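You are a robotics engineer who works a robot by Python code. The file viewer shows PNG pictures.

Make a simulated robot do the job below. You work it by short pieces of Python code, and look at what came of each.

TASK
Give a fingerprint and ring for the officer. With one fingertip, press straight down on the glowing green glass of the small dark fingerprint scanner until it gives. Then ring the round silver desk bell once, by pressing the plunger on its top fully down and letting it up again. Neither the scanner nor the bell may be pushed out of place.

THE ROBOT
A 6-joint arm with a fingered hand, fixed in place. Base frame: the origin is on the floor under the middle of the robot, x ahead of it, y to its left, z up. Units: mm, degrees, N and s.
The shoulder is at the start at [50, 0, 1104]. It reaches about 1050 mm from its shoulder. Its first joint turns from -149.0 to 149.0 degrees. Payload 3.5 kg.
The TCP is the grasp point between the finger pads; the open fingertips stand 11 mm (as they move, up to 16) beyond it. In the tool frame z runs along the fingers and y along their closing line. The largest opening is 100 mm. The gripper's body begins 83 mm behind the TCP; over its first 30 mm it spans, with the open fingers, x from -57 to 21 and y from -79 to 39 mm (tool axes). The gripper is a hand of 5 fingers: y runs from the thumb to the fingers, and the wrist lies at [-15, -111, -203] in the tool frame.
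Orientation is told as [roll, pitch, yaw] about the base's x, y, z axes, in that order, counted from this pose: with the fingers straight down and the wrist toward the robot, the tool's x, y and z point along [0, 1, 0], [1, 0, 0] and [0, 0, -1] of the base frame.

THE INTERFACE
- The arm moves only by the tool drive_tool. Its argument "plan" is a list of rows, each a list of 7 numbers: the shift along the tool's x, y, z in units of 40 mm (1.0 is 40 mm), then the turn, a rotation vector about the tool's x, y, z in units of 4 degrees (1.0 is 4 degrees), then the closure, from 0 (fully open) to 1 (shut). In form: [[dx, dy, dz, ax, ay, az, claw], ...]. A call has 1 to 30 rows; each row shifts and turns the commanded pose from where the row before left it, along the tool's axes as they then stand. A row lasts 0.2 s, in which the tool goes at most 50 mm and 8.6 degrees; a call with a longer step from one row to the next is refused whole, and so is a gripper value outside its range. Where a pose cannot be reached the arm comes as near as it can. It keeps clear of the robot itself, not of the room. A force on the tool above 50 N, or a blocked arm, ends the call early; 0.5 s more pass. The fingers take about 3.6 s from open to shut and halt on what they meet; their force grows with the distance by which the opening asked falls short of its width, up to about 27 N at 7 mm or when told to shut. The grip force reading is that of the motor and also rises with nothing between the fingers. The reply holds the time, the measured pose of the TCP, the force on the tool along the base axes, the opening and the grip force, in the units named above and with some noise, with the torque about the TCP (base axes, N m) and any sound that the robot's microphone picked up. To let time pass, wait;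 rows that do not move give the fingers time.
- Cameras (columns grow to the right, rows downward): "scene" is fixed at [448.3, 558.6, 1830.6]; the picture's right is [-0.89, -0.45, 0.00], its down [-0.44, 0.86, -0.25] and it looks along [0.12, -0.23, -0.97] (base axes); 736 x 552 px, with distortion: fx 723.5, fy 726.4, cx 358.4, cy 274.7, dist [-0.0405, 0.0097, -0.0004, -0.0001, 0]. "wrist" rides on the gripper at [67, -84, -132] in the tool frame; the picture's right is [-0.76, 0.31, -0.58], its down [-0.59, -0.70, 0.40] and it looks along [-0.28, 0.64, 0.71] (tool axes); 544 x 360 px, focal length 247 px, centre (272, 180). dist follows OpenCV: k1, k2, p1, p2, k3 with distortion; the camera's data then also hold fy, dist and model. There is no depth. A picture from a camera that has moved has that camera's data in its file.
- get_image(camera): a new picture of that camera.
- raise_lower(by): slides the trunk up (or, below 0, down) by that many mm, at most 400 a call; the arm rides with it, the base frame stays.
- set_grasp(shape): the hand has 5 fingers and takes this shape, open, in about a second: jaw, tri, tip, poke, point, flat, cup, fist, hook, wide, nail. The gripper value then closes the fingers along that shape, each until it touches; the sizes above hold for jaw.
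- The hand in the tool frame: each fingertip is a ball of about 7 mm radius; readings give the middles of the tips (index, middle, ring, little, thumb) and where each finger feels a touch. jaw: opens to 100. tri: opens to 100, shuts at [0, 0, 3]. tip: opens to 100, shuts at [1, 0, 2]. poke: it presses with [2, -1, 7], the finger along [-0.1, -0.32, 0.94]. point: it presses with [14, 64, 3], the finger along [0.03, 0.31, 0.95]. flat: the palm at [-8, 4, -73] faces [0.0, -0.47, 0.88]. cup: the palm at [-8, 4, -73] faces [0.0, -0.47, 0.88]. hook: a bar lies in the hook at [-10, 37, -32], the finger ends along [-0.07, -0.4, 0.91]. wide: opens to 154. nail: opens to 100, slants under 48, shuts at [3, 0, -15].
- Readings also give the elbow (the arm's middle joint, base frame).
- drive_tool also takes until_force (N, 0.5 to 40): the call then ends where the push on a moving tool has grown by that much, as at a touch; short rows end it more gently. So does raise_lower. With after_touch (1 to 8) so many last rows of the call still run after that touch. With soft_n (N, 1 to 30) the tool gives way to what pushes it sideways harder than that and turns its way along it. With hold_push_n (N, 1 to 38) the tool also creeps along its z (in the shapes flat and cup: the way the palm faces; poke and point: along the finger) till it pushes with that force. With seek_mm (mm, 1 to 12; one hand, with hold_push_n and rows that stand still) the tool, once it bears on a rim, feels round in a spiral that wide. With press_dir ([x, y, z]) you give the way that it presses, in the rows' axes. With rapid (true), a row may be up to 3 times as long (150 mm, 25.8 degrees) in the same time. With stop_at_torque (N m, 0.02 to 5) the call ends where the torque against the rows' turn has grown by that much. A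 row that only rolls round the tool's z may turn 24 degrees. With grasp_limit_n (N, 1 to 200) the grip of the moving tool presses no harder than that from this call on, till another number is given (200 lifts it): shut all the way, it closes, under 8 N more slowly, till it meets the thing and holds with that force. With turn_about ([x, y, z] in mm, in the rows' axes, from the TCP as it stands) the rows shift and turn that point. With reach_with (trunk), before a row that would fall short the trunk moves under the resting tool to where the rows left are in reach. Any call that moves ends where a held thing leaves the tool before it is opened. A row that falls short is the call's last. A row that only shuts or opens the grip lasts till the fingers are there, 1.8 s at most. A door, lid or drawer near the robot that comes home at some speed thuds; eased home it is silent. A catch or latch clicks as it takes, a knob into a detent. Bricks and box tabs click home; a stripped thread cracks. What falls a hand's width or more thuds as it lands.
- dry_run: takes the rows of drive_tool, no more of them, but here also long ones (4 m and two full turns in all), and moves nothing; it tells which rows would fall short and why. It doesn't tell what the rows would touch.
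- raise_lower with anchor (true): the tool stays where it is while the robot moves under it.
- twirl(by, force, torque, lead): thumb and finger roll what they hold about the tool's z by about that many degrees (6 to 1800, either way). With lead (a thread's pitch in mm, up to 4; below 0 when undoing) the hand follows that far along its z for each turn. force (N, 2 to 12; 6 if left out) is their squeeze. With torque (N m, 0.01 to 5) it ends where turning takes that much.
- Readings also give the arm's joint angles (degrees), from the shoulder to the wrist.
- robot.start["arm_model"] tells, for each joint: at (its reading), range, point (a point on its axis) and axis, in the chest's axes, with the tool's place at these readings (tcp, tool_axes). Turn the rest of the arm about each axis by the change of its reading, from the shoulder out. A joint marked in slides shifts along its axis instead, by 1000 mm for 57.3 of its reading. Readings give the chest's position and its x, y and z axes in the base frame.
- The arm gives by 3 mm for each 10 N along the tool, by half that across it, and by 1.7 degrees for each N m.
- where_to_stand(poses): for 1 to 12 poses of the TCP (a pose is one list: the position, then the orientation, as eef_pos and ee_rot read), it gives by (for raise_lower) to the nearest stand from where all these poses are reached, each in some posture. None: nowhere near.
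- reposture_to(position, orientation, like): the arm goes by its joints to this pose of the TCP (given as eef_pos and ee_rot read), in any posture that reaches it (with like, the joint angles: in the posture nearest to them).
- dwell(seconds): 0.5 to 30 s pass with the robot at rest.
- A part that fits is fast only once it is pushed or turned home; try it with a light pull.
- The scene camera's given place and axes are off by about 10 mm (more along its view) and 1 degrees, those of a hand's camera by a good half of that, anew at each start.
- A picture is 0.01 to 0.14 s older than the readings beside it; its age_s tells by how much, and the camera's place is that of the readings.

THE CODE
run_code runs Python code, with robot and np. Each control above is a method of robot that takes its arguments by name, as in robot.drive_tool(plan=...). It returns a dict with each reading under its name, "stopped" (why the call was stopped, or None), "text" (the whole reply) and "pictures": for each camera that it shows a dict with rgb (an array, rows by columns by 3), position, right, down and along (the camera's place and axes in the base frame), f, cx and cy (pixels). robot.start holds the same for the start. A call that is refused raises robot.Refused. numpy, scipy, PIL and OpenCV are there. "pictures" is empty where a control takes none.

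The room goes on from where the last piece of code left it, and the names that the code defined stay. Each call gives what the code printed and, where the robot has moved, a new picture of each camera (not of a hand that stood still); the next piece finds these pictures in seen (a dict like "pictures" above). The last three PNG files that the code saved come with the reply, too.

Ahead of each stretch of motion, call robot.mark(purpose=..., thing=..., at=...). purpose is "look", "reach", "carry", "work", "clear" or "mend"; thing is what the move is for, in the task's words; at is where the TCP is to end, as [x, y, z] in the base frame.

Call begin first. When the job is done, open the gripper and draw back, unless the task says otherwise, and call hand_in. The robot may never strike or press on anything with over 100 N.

Request:
begin()

```text
The code runs in /workdir/runs/start0.
time: 0.0
eef_pos: [128.7, 575.8, 1087.1]
ee_rot: [0.0, -0.1, 0.0]
ft_force: [-0.6, 0.4, -0.6]
torque: [-0.01, 0.04, 0.0]
grip_width: 99.7
finger_force: 0.0
shape: jaw
fingertips: [[6.3, 54.1, 0.8], [-10.5, 56.8, 4.2], [-27.9, 56.8, 0.1], [-43.0, 53.2, -21.1], [-0.3, -58.3, 2.1]]
joint angles: [-93.0, 108.5, 0.0, 6.3, -38.7, -106.4, 81.0]
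elbow: [27.2, 462.0, 1257.6]
trunk travel left (down, up): [-599.0, 111.0]
chest position: [-1.4, 2.7, 1104.3]
chest axes: [[1.0, 0.0004, 0.0019], [-0.0004, 1.0, -0.0019], [-0.0019, 0.0019, 1.0]]
at 0 s; pictures: scene, wrist
```

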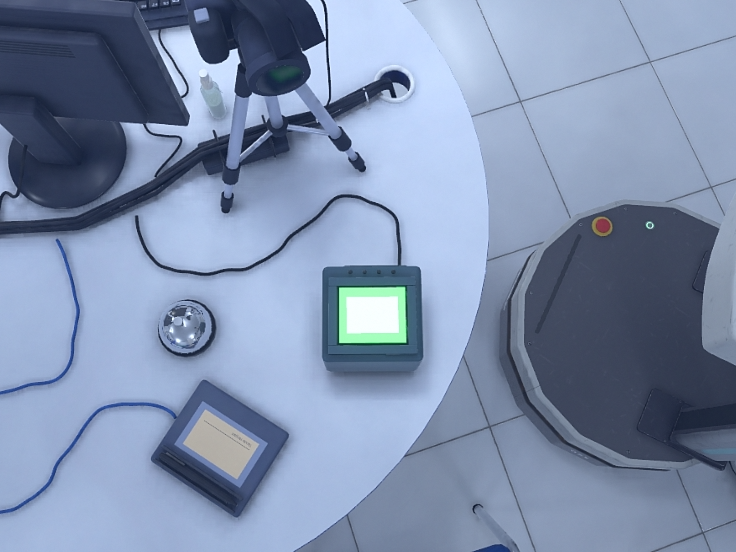

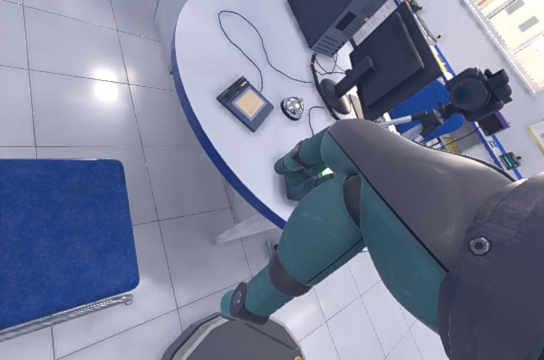

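```python
import numpy as np, cv2
from PIL import Image
s=robot.start
for k,v in s.items():
    if k not in('pictures','text'): print(k,v)
for n,p in s['pictures'].items():
    print(n,{k:v for k,v in p.items() if k!='rgb'})
sc=s['pictures']['scene']; wr=s['pictures']['wrist']
Image.fromarray(sc['rgb']).crop((130,230,450,430)).resize((1280,800),Image.LANCZOS).save('a.png')
Image.fromarray(wr['rgb']).crop((190,50,390,230)).resize((1200,1080),Image.LANCZOS).save('b.png')
```

```text
stopped None
time 0.0
eef_pos [128.7, 575.8, 1087.1]
ee_rot [0.0, -0.1, 0.0]
ft_force [-0.6, 0.4, -0.6]
torque [-0.01, 0.04, 0.0]
grip_width 99.7
finger_force 0.0
shape jaw
fingertips [[6.3, 54.1, 0.8], [-10.5, 56.8, 4.2], [-27.9, 56.8, 0.1], [-43.0, 53.2, -21.1], [-0.3, -58.3, 2.1]]
joint angles [-93.0, 108.5, 0.0, 6.3, -38.7, -106.4, 81.0]
elbow [27.2, 462.0, 1257.6]
trunk travel left (down, up) [-599.0, 111.0]
chest position [-1.4, 2.7, 1104.3]
chest axes [[1.0, 0.0004, 0.0019], [-0.0004, 1.0, -0.0019], [-0.0019, 0.0019, 1.0]]
arm_model {'at': [-93.0, 108.48, 0.0, 6.26, -38.74, -106.4, 80.97], 'range': [[-147.0, 147.0], [38.0, 138.0], [0.0, 0.0], [0.0, 19.0], [-164.0, 164.0], [-115.0, 115.0], [-172.0, 172.0]], 'point': [[51.8, -1.9, -129.8], [52.1, -2.1, 0.2], [34.4, 338.6, 115.0], [28.0, 460.9, 156.2], [28.0, 460.9, 156.2], [23.1, 555.6, 188.1], [62.1, 555.7, 136.1]], 'axis': [[-0.0019, 0.0019, -1.0], [0.9986, 0.0524, -0.0018], [0.0, 0.0, 0.0], [-0.0491, 0.9465, 0.3189], [-0.0491, 0.9465, 0.3189], [0.7904, -0.1584, 0.5917], [0.5996, 0.0025, -0.8003]], 'slides': [False, False, False, True, False, False, False], 'tcp': [133.8, 571.2, -15.1], 'tool_axes': [[-0.0003, 1.0, 0.0028], [1.0, 0.0004, -0.0028], [-0.0028, 0.0028, -1.0]]}
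scene {'position': array([ 448.3,  558.6, 1830.6]), 'right': array([-0.8909, -0.4543,  0.    ]), 'down': array([-0.4394,  0.8616, -0.2542]), 'along': array([ 0.1155, -0.2265, -0.9671]), 'f': 723.5, 'cx': 358.4, 'cy': 274.7, 'fy': 726.4, 'dist': array([-0.0405,  0.0097, -0.0004, -0.0001,  0.    ]), 'model': 'radial', 'age_s': 0.072}
wrist {'position': array([  45.2,  642.8, 1217.4]), 'right': array([ 0.3081, -0.7558,  0.5778]), 'down': array([-0.703 , -0.5901, -0.397 ]), 'along': array([ 0.641 , -0.2838, -0.7132]), 'f': 246.6, 'cx': 272.0, 'cy': 180.0, 'age_s': 0.047}
at 0 s; pictures: a.png, b.png
```

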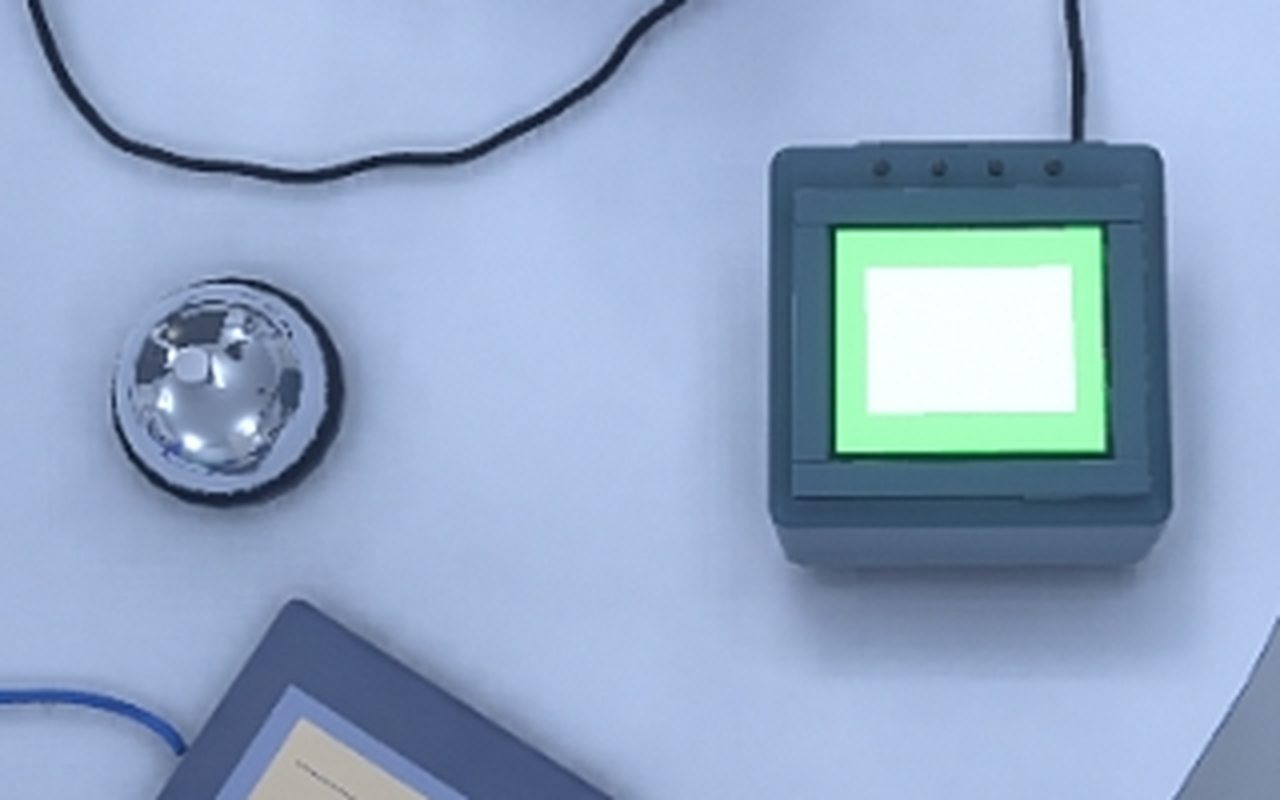

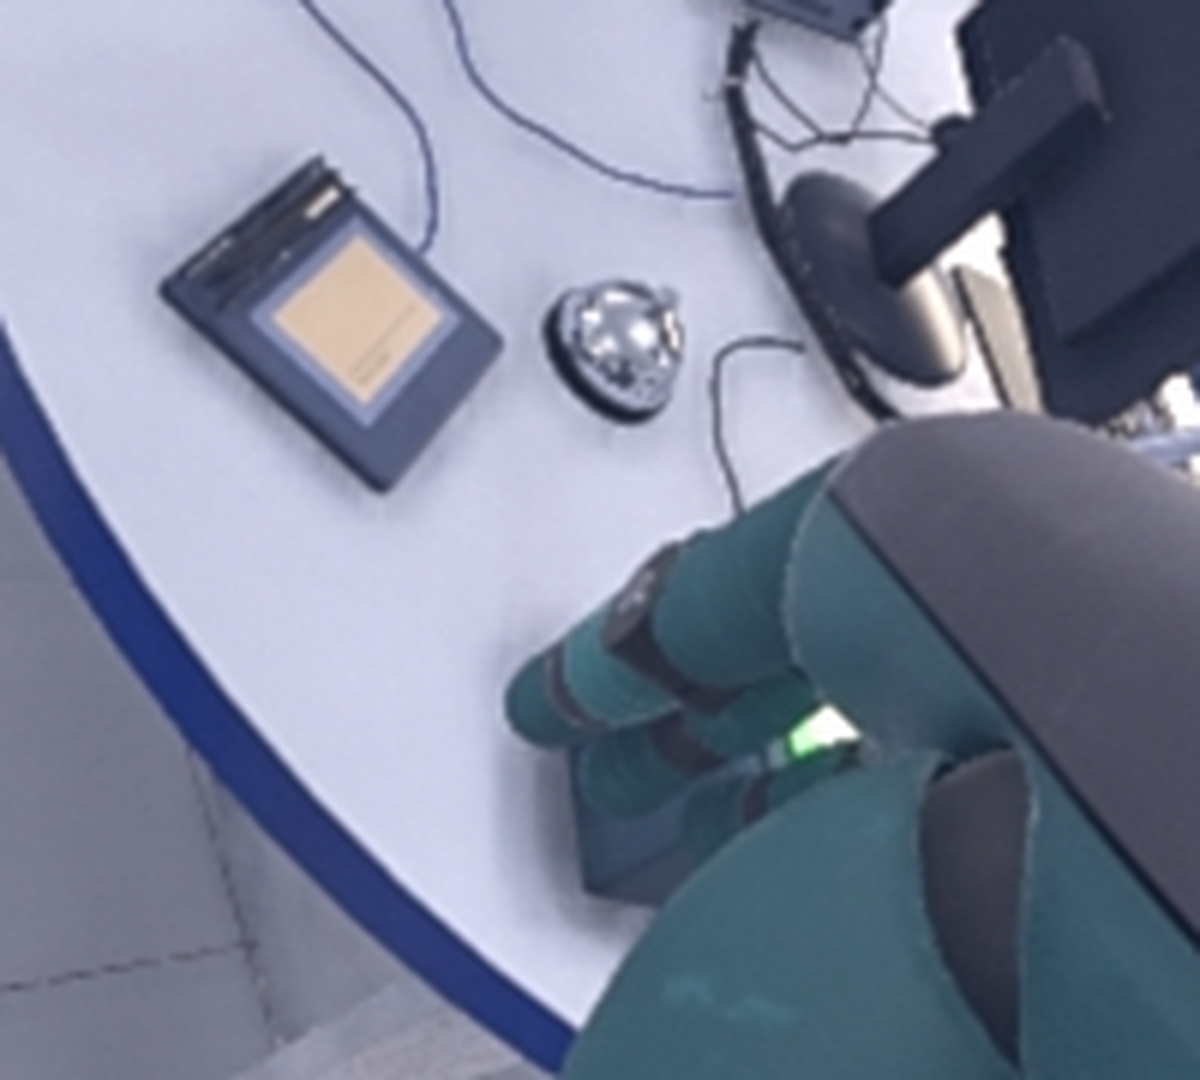

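```python
def ray(p,u,v):
    K=np.array([[p['f'],0,p['cx']],[0,p.get('fy',p['f']),p['cy']],[0,0,1.]])
    d=np.array(p.get('dist',np.zeros(5)),float)
    x,y=cv2.undistortPoints(np.array([[[u,v]]],float),K,d)[0,0]
    r=x*np.array(p['right'])+y*np.array(p['down'])+np.array(p['along'])
    return np.array(p['position'],float),r/np.linalg.norm(r)
def proj(p,X):
    q=np.array(X,float)-p['position']; c=np.array([q@p['right'],q@p['down'],q@p['along']])
    K=np.array([[p['f'],0,p['cx']],[0,p.get('fy',p['f']),p['cy']],[0,0,1.]])
    return cv2.projectPoints(c[None],np.zeros(3),np.zeros(3),K,np.array(p.get('dist',np.zeros(5)),float))[0].ravel()
def tri(*rs):
    A=np.zeros((3,3));b=np.zeros(3)
    for o,d in rs:
        M=np.eye(3)-np.outer(d,d);A+=M;b+=M@o
    X=np.linalg.solve(A,b)
    return X.round(1),[round(float(np.linalg.norm(np.cross(X-o,d))),1) for o,d in rs]
def atz(p,u,v,z):
    o,d=ray(p,u,v);return (o+d*(z-o[2])/d[2]).round(1)
W=lambda x,y:(190+x/6-.5,50+y/6-.5)
S=lambda x,y:(130+x/4-.5,230+y/4-.5)
pairs={'plunger':(S(191,364),W(668,296)),'padcorner':(S(297,600),W(503,343)),'scr1':(S(302,717),W(444,316)),'scr2':((257,445),W(364,406)),'scr3':((237,478),W(272,317)),'scr4':((184,443),W(360,233)),
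'cable end':((137,216),W(803,347)),'blue end':((57,240),W(731,195)),'scanner foot':(S(1140,565),W(588,892))}
for k,(a,b) in pairs.items(): print(k,tri(ray(sc,*a),ray(wr,*b)))
for z in (760,800,840,880): print(z,atz(sc,*S(970,340),z), atz(sc,*S(1165,522),z),atz(sc,*S(780,522),z))
Image.fromarray(sc['rgb']).resize((1472,1104),Image.LANCZOS).save('a.png')
Image.fromarray(wr['rgb']).resize((1632,1080),Image.LANCZOS).save('b.png')
```

```text
plunger (array([773.5, 499.1, 804.4]), [1.0, 1.0])
padcorner (array([708.3, 554.6, 756.4]), [0.7, 0.7])
scr1 (array([683.9, 589.5, 761.9]), [0.3, 0.3])
scr2 (array([591.2, 598.6, 761. ]), [1.7, 1.7])
scr3 (array([594.4, 653.5, 762.9]), [0.0, 0.0])
scr4 (array([686.2, 646.1, 764. ]), [0.1, 0.1])
cable end (array([931.4, 381.7, 754.9]), [1.4, 1.4])
blue end (array([1026.5,  470.9,  748.5]), [0.0, 0.0])
scanner foot (array([435.9, 401.6, 763.9]), [0.5, 0.5])
760 [529.8 353.6 760. ] [434.3 382.1 760. ] [561.7 447.  760. ]
800 [526.7 361.3 800. ] [434.9 388.6 800. ] [557.5 451.2 800. ]
840 [523.7 368.9 840. ] [435.4 395.2 840. ] [553.3 455.3 840. ]
880 [520.7 376.6 880. ] [435.9 401.8 880. ] [549.  459.5 880. ]
at 0 s; pictures: a.png, b.png
```

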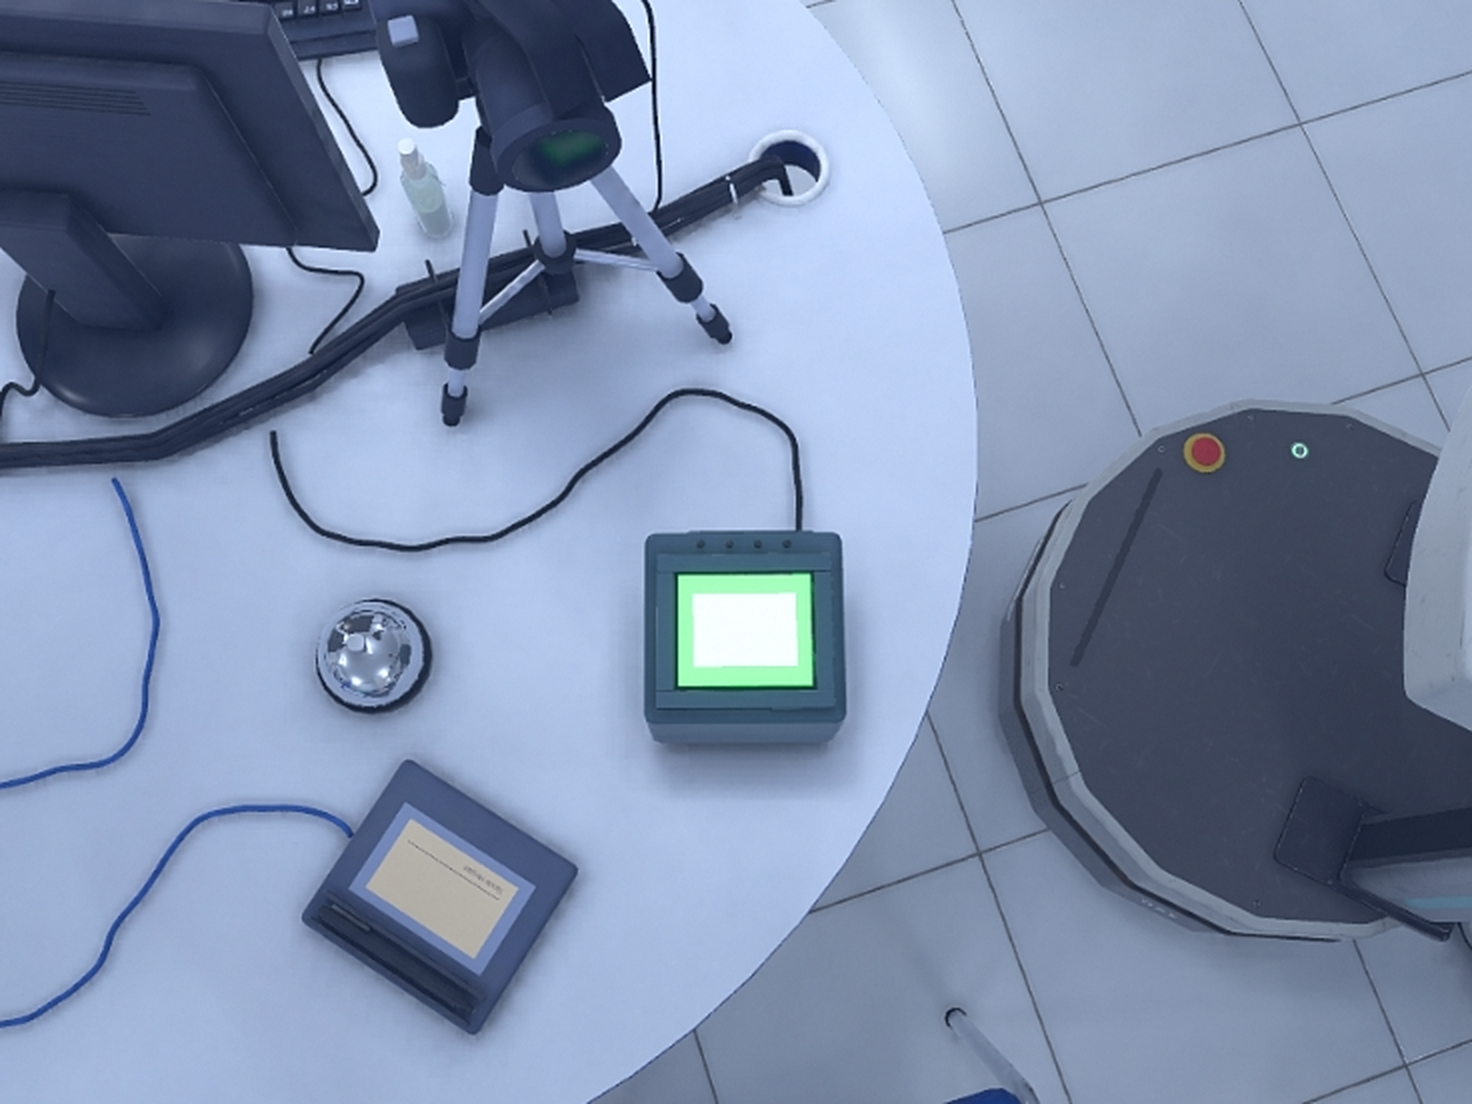

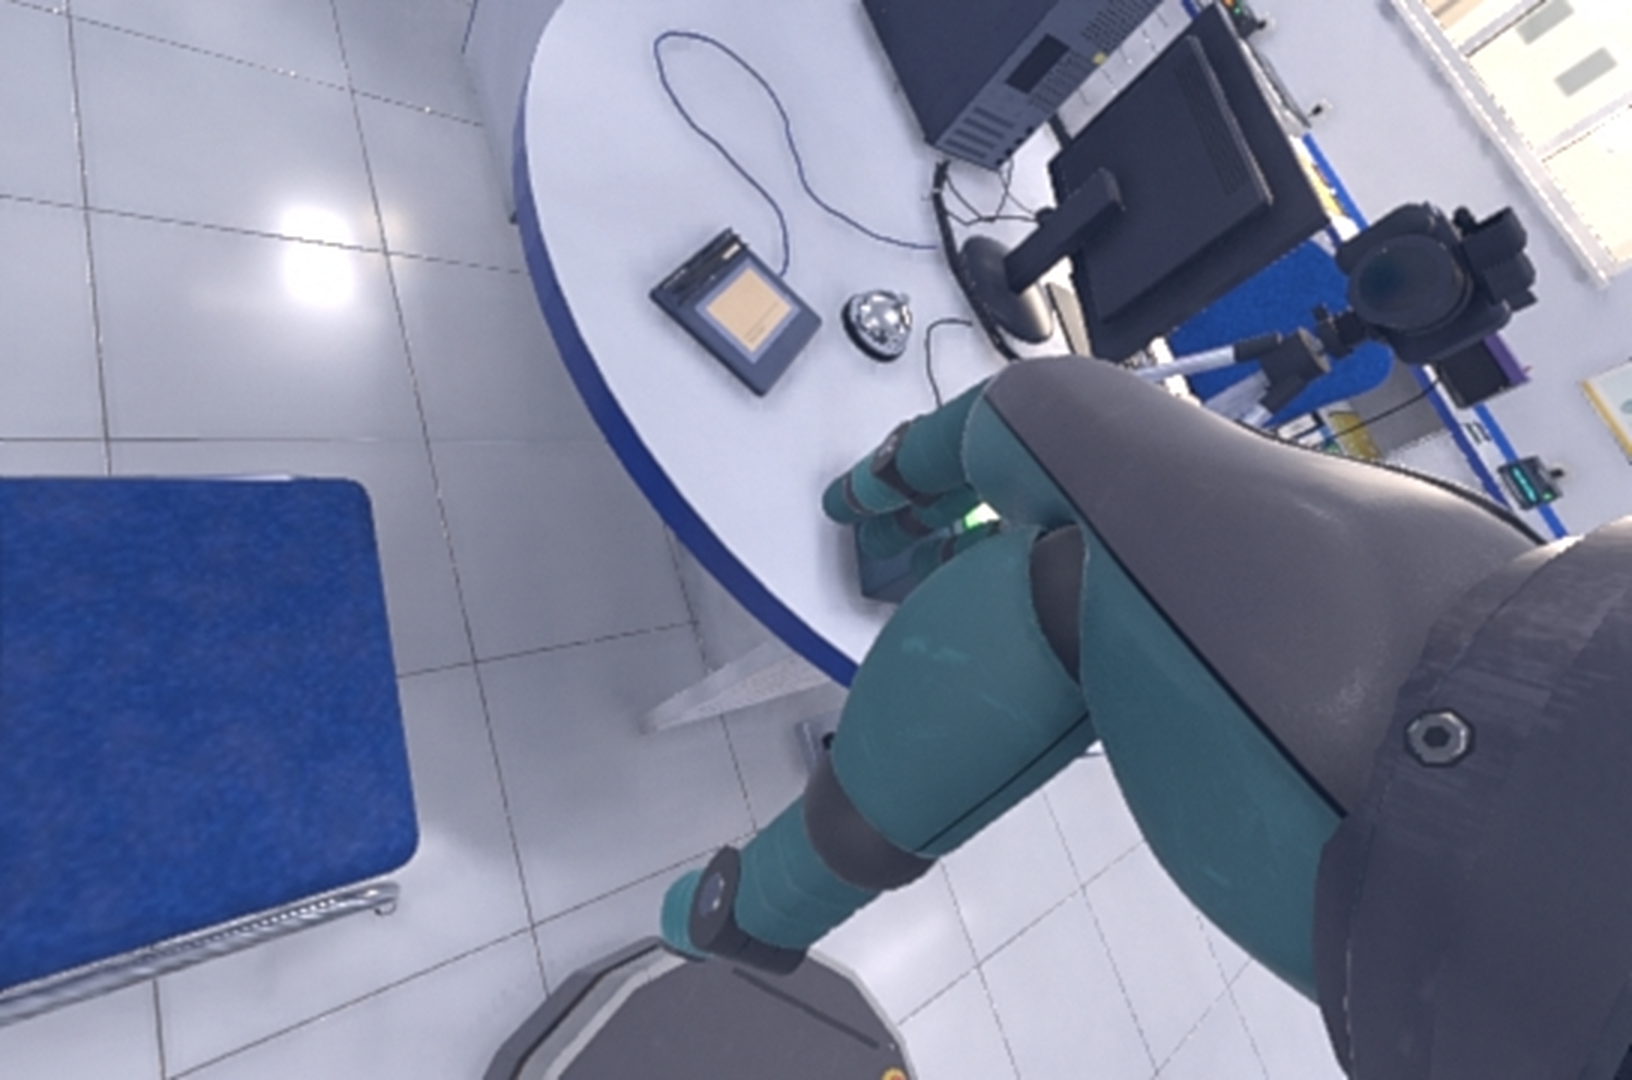

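```python
from scipy.spatial.transform import Rotation as Rot
print('lens',tri(ray(sc,283,77),ray(wr,466,95)))
print('monitor corner',tri(ray(sc,188,123),ray(wr,443,74)))
R0=np.array([[0,1,0],[1,0,0],[0,0,-1.]]).T
def Rof(rpy): return Rot.from_euler('xyz',rpy,degrees=True).as_matrix()@R0
def rows_path(p0,Ra,pts,Rs,claw=0):
    rows=[];p=np.array(p0,float);R=Ra
    for q,Q in zip(pts,Rs):
        d=R.T@(np.array(q)-p)/40; a=Rot.from_matrix(R.T@Q).as_rotvec(degrees=True)/4
        rows.append([*map(float,d),*map(float,a),claw]);p=np.array(q,float);R=Q
    return rows
def ease(n): 
    t=np.arange(1,n+1)/n; return 0.5*t+0.5*(3*t**2-2*t**3)
def curve(st,ctrl,rpy,n,claw=0):
    P=[np.array(st['eef_pos'],float)]+[np.array(c,float) for c in ctrl]
    Ra=Rof(st['ee_rot']);rv=Rot.from_matrix(Ra.T@Rof(rpy)).as_rotvec()
    pts=[];Rs=[]
    for t in ease(n):
        Q=P
        while len(Q)>1: Q=[(1-t)*a+t*b for a,b in zip(Q[:-1],Q[1:])]
        pts.append(Q[0]);Rs.append(Ra@Rot.from_rotvec(rv*t).as_matrix())
    return rows_path(P[0],Ra,pts,Rs,claw)
def show(r):
    print(r['text'])
for yaw in (0,20,35):
    print(yaw,robot.dry_run(plan=curve(s,[[400,440,1060],[515,378,960]],[0,0,yaw],14))['text'])
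    print(robot.where_to_stand(poses=[[521,377,960,0,0,yaw],[521,377,860,0,0,yaw],[773,499,900,0,0,yaw],[773,499,790,0,0,yaw]])['text'])
```

```text
lens (array([ 699.8,  246.4, 1147.1]), [3.4, 3.4])
monitor corner (array([ 764.2,  314.6, 1128.4]), [14.7, 14.7])
0 every row is in reach
fingertips at the last pose, as now bent (base frame): [[572.0, 383.0, 959.0], [574.0, 366.0, 955.0], [574.0, 349.0, 959.0], [570.0, 334.0, 980.0], [459.0, 377.0, 957.0]]
by: None
20 every row is in reach
fingertips at the last pose, as now bent (base frame): [[566.0, 401.0, 959.0], [574.0, 386.0, 955.0], [580.0, 370.0, 959.0], [581.0, 354.0, 980.0], [462.0, 357.0, 957.0]]
by: -100.0
35 would fall short: row 8, 9, 10, 11, 12, 13, 14 (row 8: joint 3 at its end (1 is at the shoulder); short by 30.0 mm and 2.0 degrees; another posture of the arm reaches the last pose; with reach_with the robot looks for a place from which the rows are in reach)
fingertips at the last pose, as now bent (base frame): [[558.0, 413.0, 959.0], [570.0, 400.0, 955.0], [580.0, 386.0, 959.0], [585.0, 372.0, 980.0], [469.0, 343.0, 957.0]]
by: -100.0
at 0 s; pictures: scene, wrist
```

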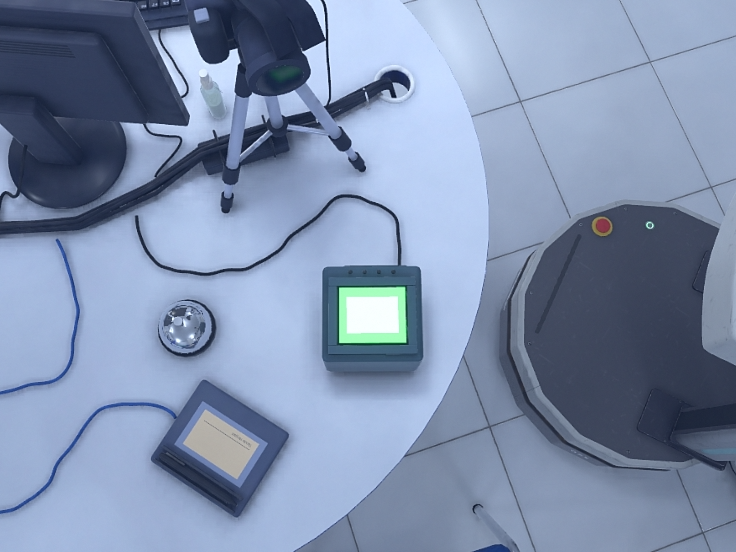

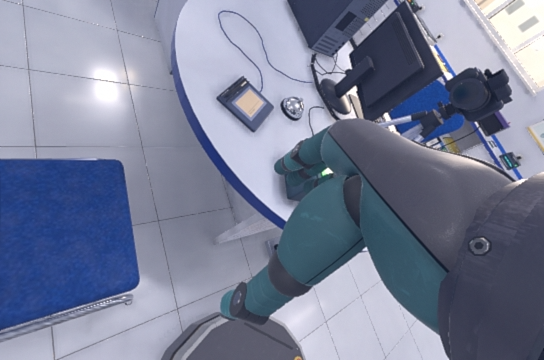

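```python
from scipy.optimize import least_squares
am=s['arm_model']
def fk(q):
    p=np.array(am['tcp'],float);R=np.array(am['tool_axes'],float).T
    for i in reversed(range(7)):
        ax=np.array(am['axis'][i]);dq=q[i]-am['at'][i]
        if np.linalg.norm(ax)<.5: continue
        if am['slides'][i]: p=p+ax*dq*1000/57.3
        else:
            M=Rot.from_rotvec(ax/np.linalg.norm(ax)*np.radians(dq)).as_matrix();c=np.array(am['point'][i]);p=c+M@(p-c);R=M@R
    return p,R
C=np.array(s['chest axes']).T;c0=np.array(s['chest position'])
def ik(p,rpy,q0,dz=0):
    Rt=Rof(rpy)
    def f(q):
        a,R=fk(q);return np.r_[C@a+c0+[0,0,dz]-p,300*Rot.from_matrix(Rt.T@C@R).as_rotvec(),q[2]]
    r=least_squares(f,q0);return r.x
def follow(poses,dz=0):
    q=np.array(am['at']);p=np.array(s['eef_pos']+s['ee_rot'])
    for P in poses:
        P=np.array(P,float)
        for t in np.linspace(0,1,6)[1:]:
            X=p+(P-p)*t;q=ik(X[:3],X[3:],q,dz)
        p=P;print('  ',P,q.round(1))
for rpy in ([0,0,0],[0,0,15],[0,0,30],[0,10,20],[0,18,20],[0,-18,20]):
    follow([[521,377,960]+rpy,[521,377,875]+rpy,[773,499,900]+rpy,[773,499,795]+rpy])
```

```text
[521. 377. 960.   0.   0.   0.] [-45.2  96.5   0.    1.9 -26.9 -70.7  48.3]
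   [521. 377. 875.   0.   0.   0.] [-45.2  87.    0.    1.7 -28.8 -62.3  53.2]
   [773. 499. 900.   0.   0.   0.] [-38.3  89.9  -0.   17.1 -25.1 -61.7  44.8]
   [773. 499. 795.   0.   0.   0.] [-38.3  82.2   0.   17.6 -27.2 -54.8  48.8]
   [521. 377. 960.   0.   0.  15.] [-42.2  96.7  -0.    1.1 -17.8 -64.   30.4]
   [521. 377. 875.   0.   0.  15.] [-42.2  86.9   0.    0.9 -19.7 -54.8  34. ]
   [773. 499. 900.   0.   0.  15.] [-36.3  89.9   0.   16.5 -15.3 -55.8  26.1]
   [773. 499. 795.   0.   0.  15.] [-36.3  82.1  -0.   16.9 -17.  -48.3  28.9]
   [521. 377. 960.   0.   0.  30.] [-38.9  96.8   0.    0.8  -6.1 -60.3  10.2]
   [521. 377. 875.   0.   0.  30.] [-38.9  86.9   0.    0.6  -6.9 -50.4  11.6]
   [773. 499. 900.   0.   0.  30.] [-34.1  89.9   0.   16.4  -3.1 -53.    5.2]
   [773. 499. 795.   0.   0.  30.] [-34.1  82.1  -0.   16.8  -3.5 -45.2   5.8]
   [521. 377. 960.   0.  10.  20.] [-39.7  98.1   0.    3.   -9.2 -72.6  20.5]
   [521. 377. 875.   0.  10.  20.] [-39.7  88.9  -0.    2.7  -9.8 -63.6  22.1]
   [773. 499. 900.   0.  10.  20.] [-34.9  91.    0.   18.5  -7.4 -65.   16.5]
   [773. 499. 795.   0.  10.  20.] [-34.9  83.6  -0.   18.7  -7.9 -57.6  17.6]
   [521. 377. 960.   0.  18.  20.] [-38.6  98.5  -0.    4.8  -6.  -80.4  18.7]
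   [521. 377. 875.   0.  18.  20.] [-38.6  89.8  -0.    4.4  -6.3 -71.8  19.6]
   [773. 499. 900.   0.  18.  20.] [-34.3  91.6  -0.   20.2  -4.8 -73.2  15. ]
   [773. 499. 795.   0.  18.  20.] [-34.3  84.4   0.   20.4  -5.1 -66.   15.7]
   [521. 377. 960.   0. -18.  20.] [-43.8  91.8   0.   -2.3 -29.  -43.1  36.3]
   [521. 377. 875.   0. -18.  20.] [-43.8  80.8   0.   -2.  -36.5 -33.8  45.9]
   [773. 499. 900.   0. -18.  20.] [-36.8  86.3  -0.   13.3 -24.5 -35.   30.3]
   [773. 499. 795.   0. -18.  20.] [-36.8  78.   -0.   14.2 -30.8 -27.6  37.7]
at 0 s; pictures: none, as the robot has not moved
```

```python
for rpy in ([0,0,15],[0,3,20],[0,0,25]):
    pts=[[521,377,960],[521,377,865],[521,377,930],[773,499,900],[773,499,790],[773,499,900]]
    print(rpy,robot.dry_run(plan=rows_path(s['eef_pos'],Rof(s['ee_rot']),pts,[Rof(rpy)]*6))['text'])
    print(robot.dry_run(plan=curve(s,[[440,500,1070],[515,378,965]],rpy,14))['text'])
```

```text
[0, 0, 15] every row is in reach
fingertips at the last pose, as now bent (base frame): [[826.0, 518.0, 899.0], [833.0, 502.0, 895.0], [837.0, 485.0, 899.0], [837.0, 470.0, 920.0], [719.0, 483.0, 896.0]]
every row is in reach
fingertips at the last pose, as now bent (base frame): [[568.0, 397.0, 964.0], [575.0, 381.0, 960.0], [579.0, 364.0, 964.0], [579.0, 349.0, 985.0], [461.0, 362.0, 962.0]]
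[0, 3, 20] every row is in reach
fingertips at the last pose, as now bent (base frame): [[824.0, 522.0, 896.0], [832.0, 507.0, 892.0], [838.0, 491.0, 896.0], [840.0, 476.0, 917.0], [720.0, 478.0, 899.0]]
every row is in reach
fingertips at the last pose, as now bent (base frame): [[567.0, 401.0, 962.0], [574.0, 386.0, 958.0], [580.0, 370.0, 962.0], [583.0, 355.0, 983.0], [462.0, 357.0, 965.0]]
[0, 0, 25] would fall short: row 1, 2 (row 1: joint 3 at its end (1 is at the shoulder); short by 216.0 mm and 12.0 degrees; another posture of the arm reaches the last pose; with reach_with the robot looks for a place from which the rows are in reach)
fingertips at the last pose, as now bent (base frame): [[822.0, 526.0, 899.0], [831.0, 512.0, 895.0], [838.0, 496.0, 899.0], [841.0, 481.0, 920.0], [722.0, 473.0, 896.0]]
every row is in reach
fingertips at the last pose, as now bent (base frame): [[564.0, 405.0, 964.0], [573.0, 391.0, 960.0], [580.0, 375.0, 964.0], [583.0, 360.0, 985.0], [464.0, 352.0, 962.0]]
at 0 s; pictures: scene, wrist
```

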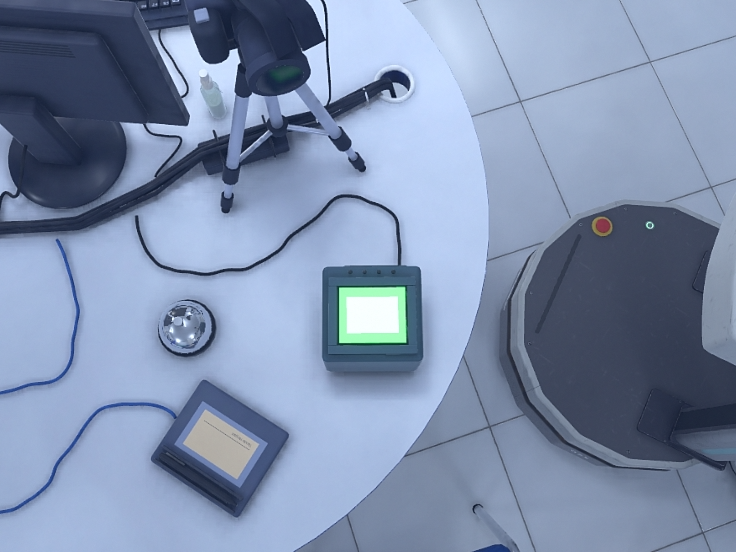

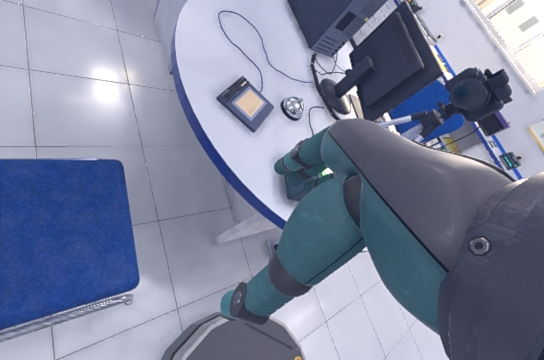

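```python
RPY=[0,0,15]
robot.mark(purpose='reach',thing='green glass of the fingerprint scanner',at=[521,377,960])
r=robot.set_grasp(shape='poke');show(r)
w0=robot.get_image(camera='wrist')['pictures']['wrist']
r=robot.drive_tool(plan=curve(r,[[470,480,1070],[521,377,960]],RPY,15));show(r)
Image.fromarray(w0['rgb']).resize((1632,1080),Image.LANCZOS).save('a.png')
p1=robot.get_image(camera='wrist');w1=p1['pictures']['wrist']
s1=robot.get_image(camera='scene')['pictures']['scene']
Image.fromarray(w1['rgb']).resize((1632,1080),Image.LANCZOS).save('b.png')
```

```text
time: 1.6
eef_pos: [129.2, 575.6, 1087.5]
ee_rot: [0.0, -0.1, 0.0]
ft_force: [-0.3, 0.1, -0.2]
torque: [0.0, 0.02, 0.0]
grip_width: 0.1
finger_force: 0.1
shape: poke
fingertips: [[0.3, 13.1, 3.6], [-7.9, -10.0, -28.0], [-23.9, -13.4, -32.6], [-35.7, -13.1, -39.7], [37.8, 39.0, -28.6]]
joint angles: [-93.0, 108.5, 0.0, 6.3, -38.8, -106.4, 80.9]
elbow: [27.2, 462.0, 1257.6]
trunk travel left (down, up): [-599.0, 111.0]
chest position: [-1.4, 2.7, 1104.3]
chest axes: [[1.0, 0.0, 0.0019], [0.0, 1.0, -0.0019], [-0.0019, 0.0019, 1.0]]
time: 5.8
eef_pos: [523.4, 376.7, 958.6]
ee_rot: [0.0, 0.4, 14.8]
ft_force: [0.2, 0.4, -0.8]
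torque: [0.01, -0.01, 0.01]
grip_width: 0.1
finger_force: 0.0
shape: poke
fingertips: [[1.5, 12.9, 1.5], [-9.2, -10.4, -32.0], [-24.3, -16.8, -41.0], [-35.3, -15.5, -47.7], [37.8, 39.0, -28.6]]
joint angles: [-41.8, 96.8, 0.0, 1.2, -17.6, -64.3, 30.1]
elbow: [347.2, 265.7, 1152.3]
joints allow a turn about the tool's z of: [90.0, -80.0]
trunk travel left (down, up): [-599.0, 111.0]
chest position: [-1.7, 0.9, 1103.4]
chest axes: [[1.0, 0.0, 0.001], [0.0, 1.0, -0.0014], [-0.001, 0.0014, 1.0]]
at 6 s; pictures: scene, wrist, a.png, b.png
```

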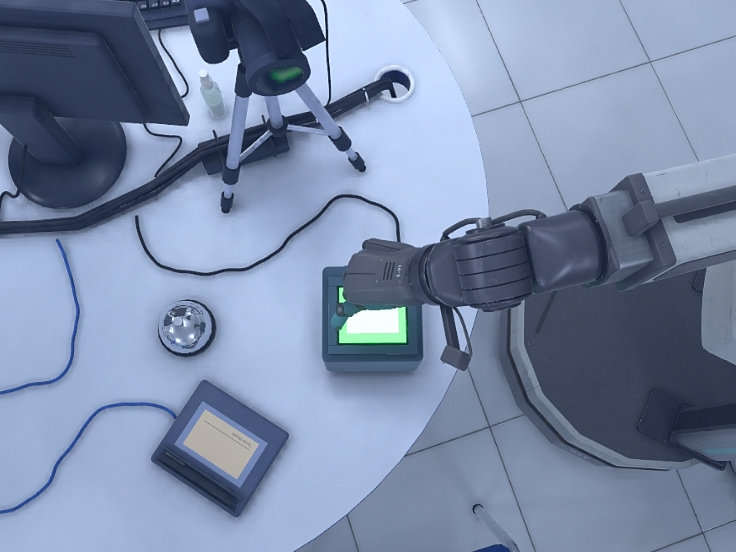

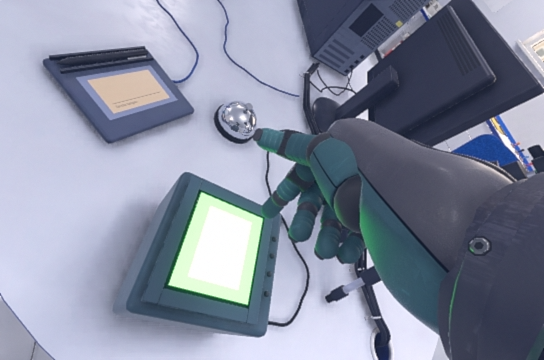

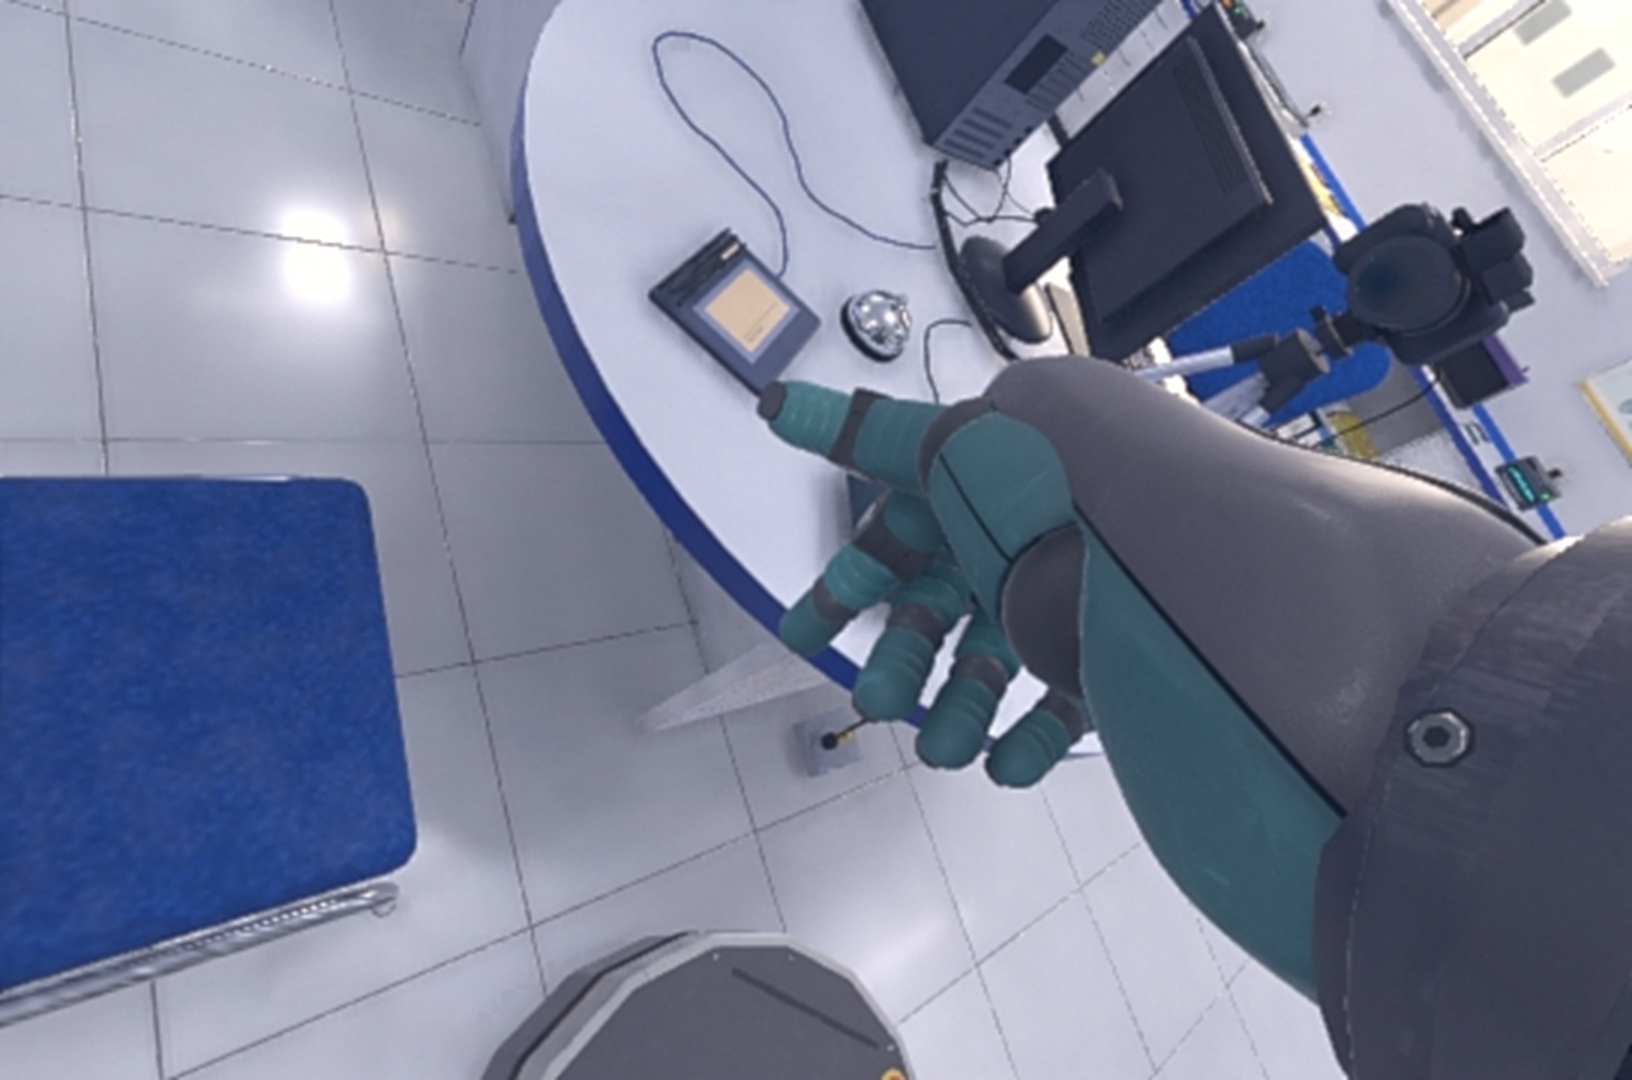

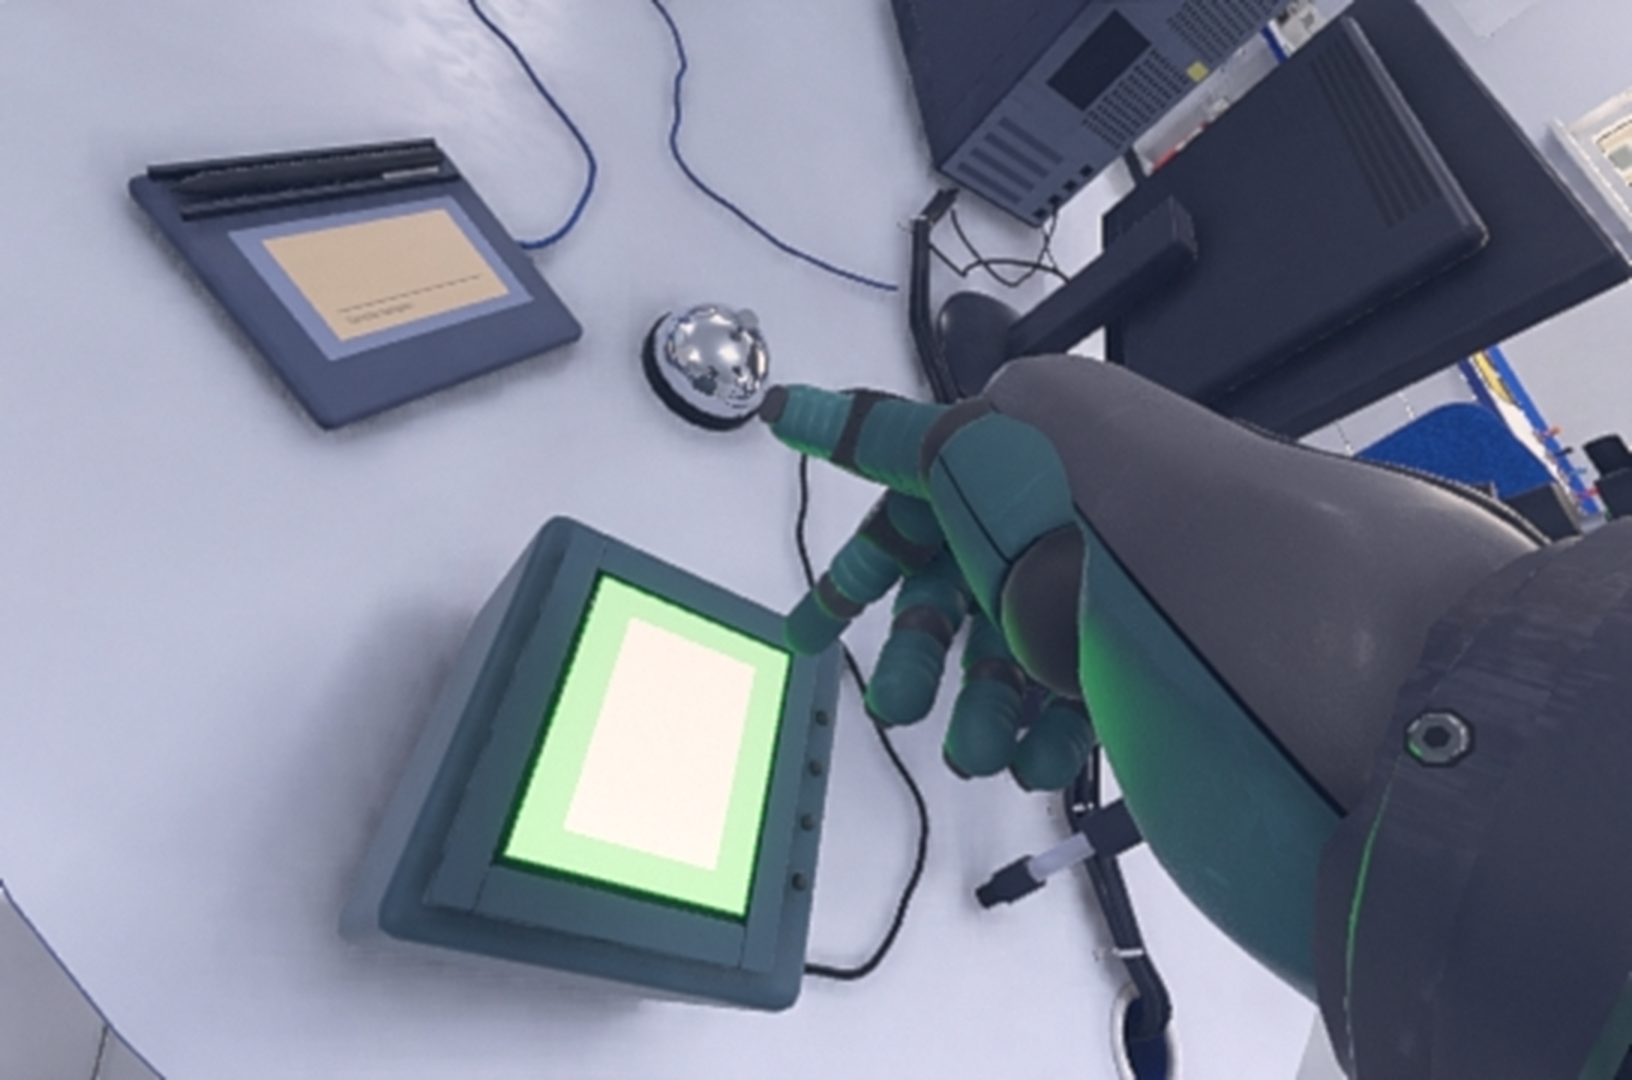

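```python
def avg(cam,n=6):
    ps=[robot.get_image(camera=cam) for _ in range(n)]
    p=dict(ps[-1]['pictures'][cam]);p['rgb']=np.mean([q['pictures'][cam]['rgb'] for q in ps],0).astype(np.uint8)
    for k in('position','right','down','along'): p[k]=np.mean([q['pictures'][cam][k] for q in ps],0)
    return p,ps[-1]
w1,st=avg('wrist');print(st['text']);print({k:v for k,v in w1.items() if k!='rgb'})
def crop(p,box,k,name): Image.fromarray(p['rgb']).crop(box).resize(((box[2]-box[0])*k,(box[3]-box[1])*k),Image.BICUBIC).save(name)
crop(w1,(205,90,275,150),16,'a.png')
crop(sc,(150,295,220,360),16,'b.png')
crop(w1,(150,170,300,320),7,'c.png')
```

```text
taken
{'position': array([ 424.5,  419.7, 1091.4]), 'right': array([ 0.4917, -0.6521,  0.577 ]), 'down': array([-0.532 , -0.7496, -0.3938]), 'along': array([ 0.6893, -0.1134, -0.7155]), 'f': 246.6, 'cx': 272.0, 'cy': 180.0, 'age_s': 0.037}
at 6 s; pictures: a.png, b.png, c.png
```

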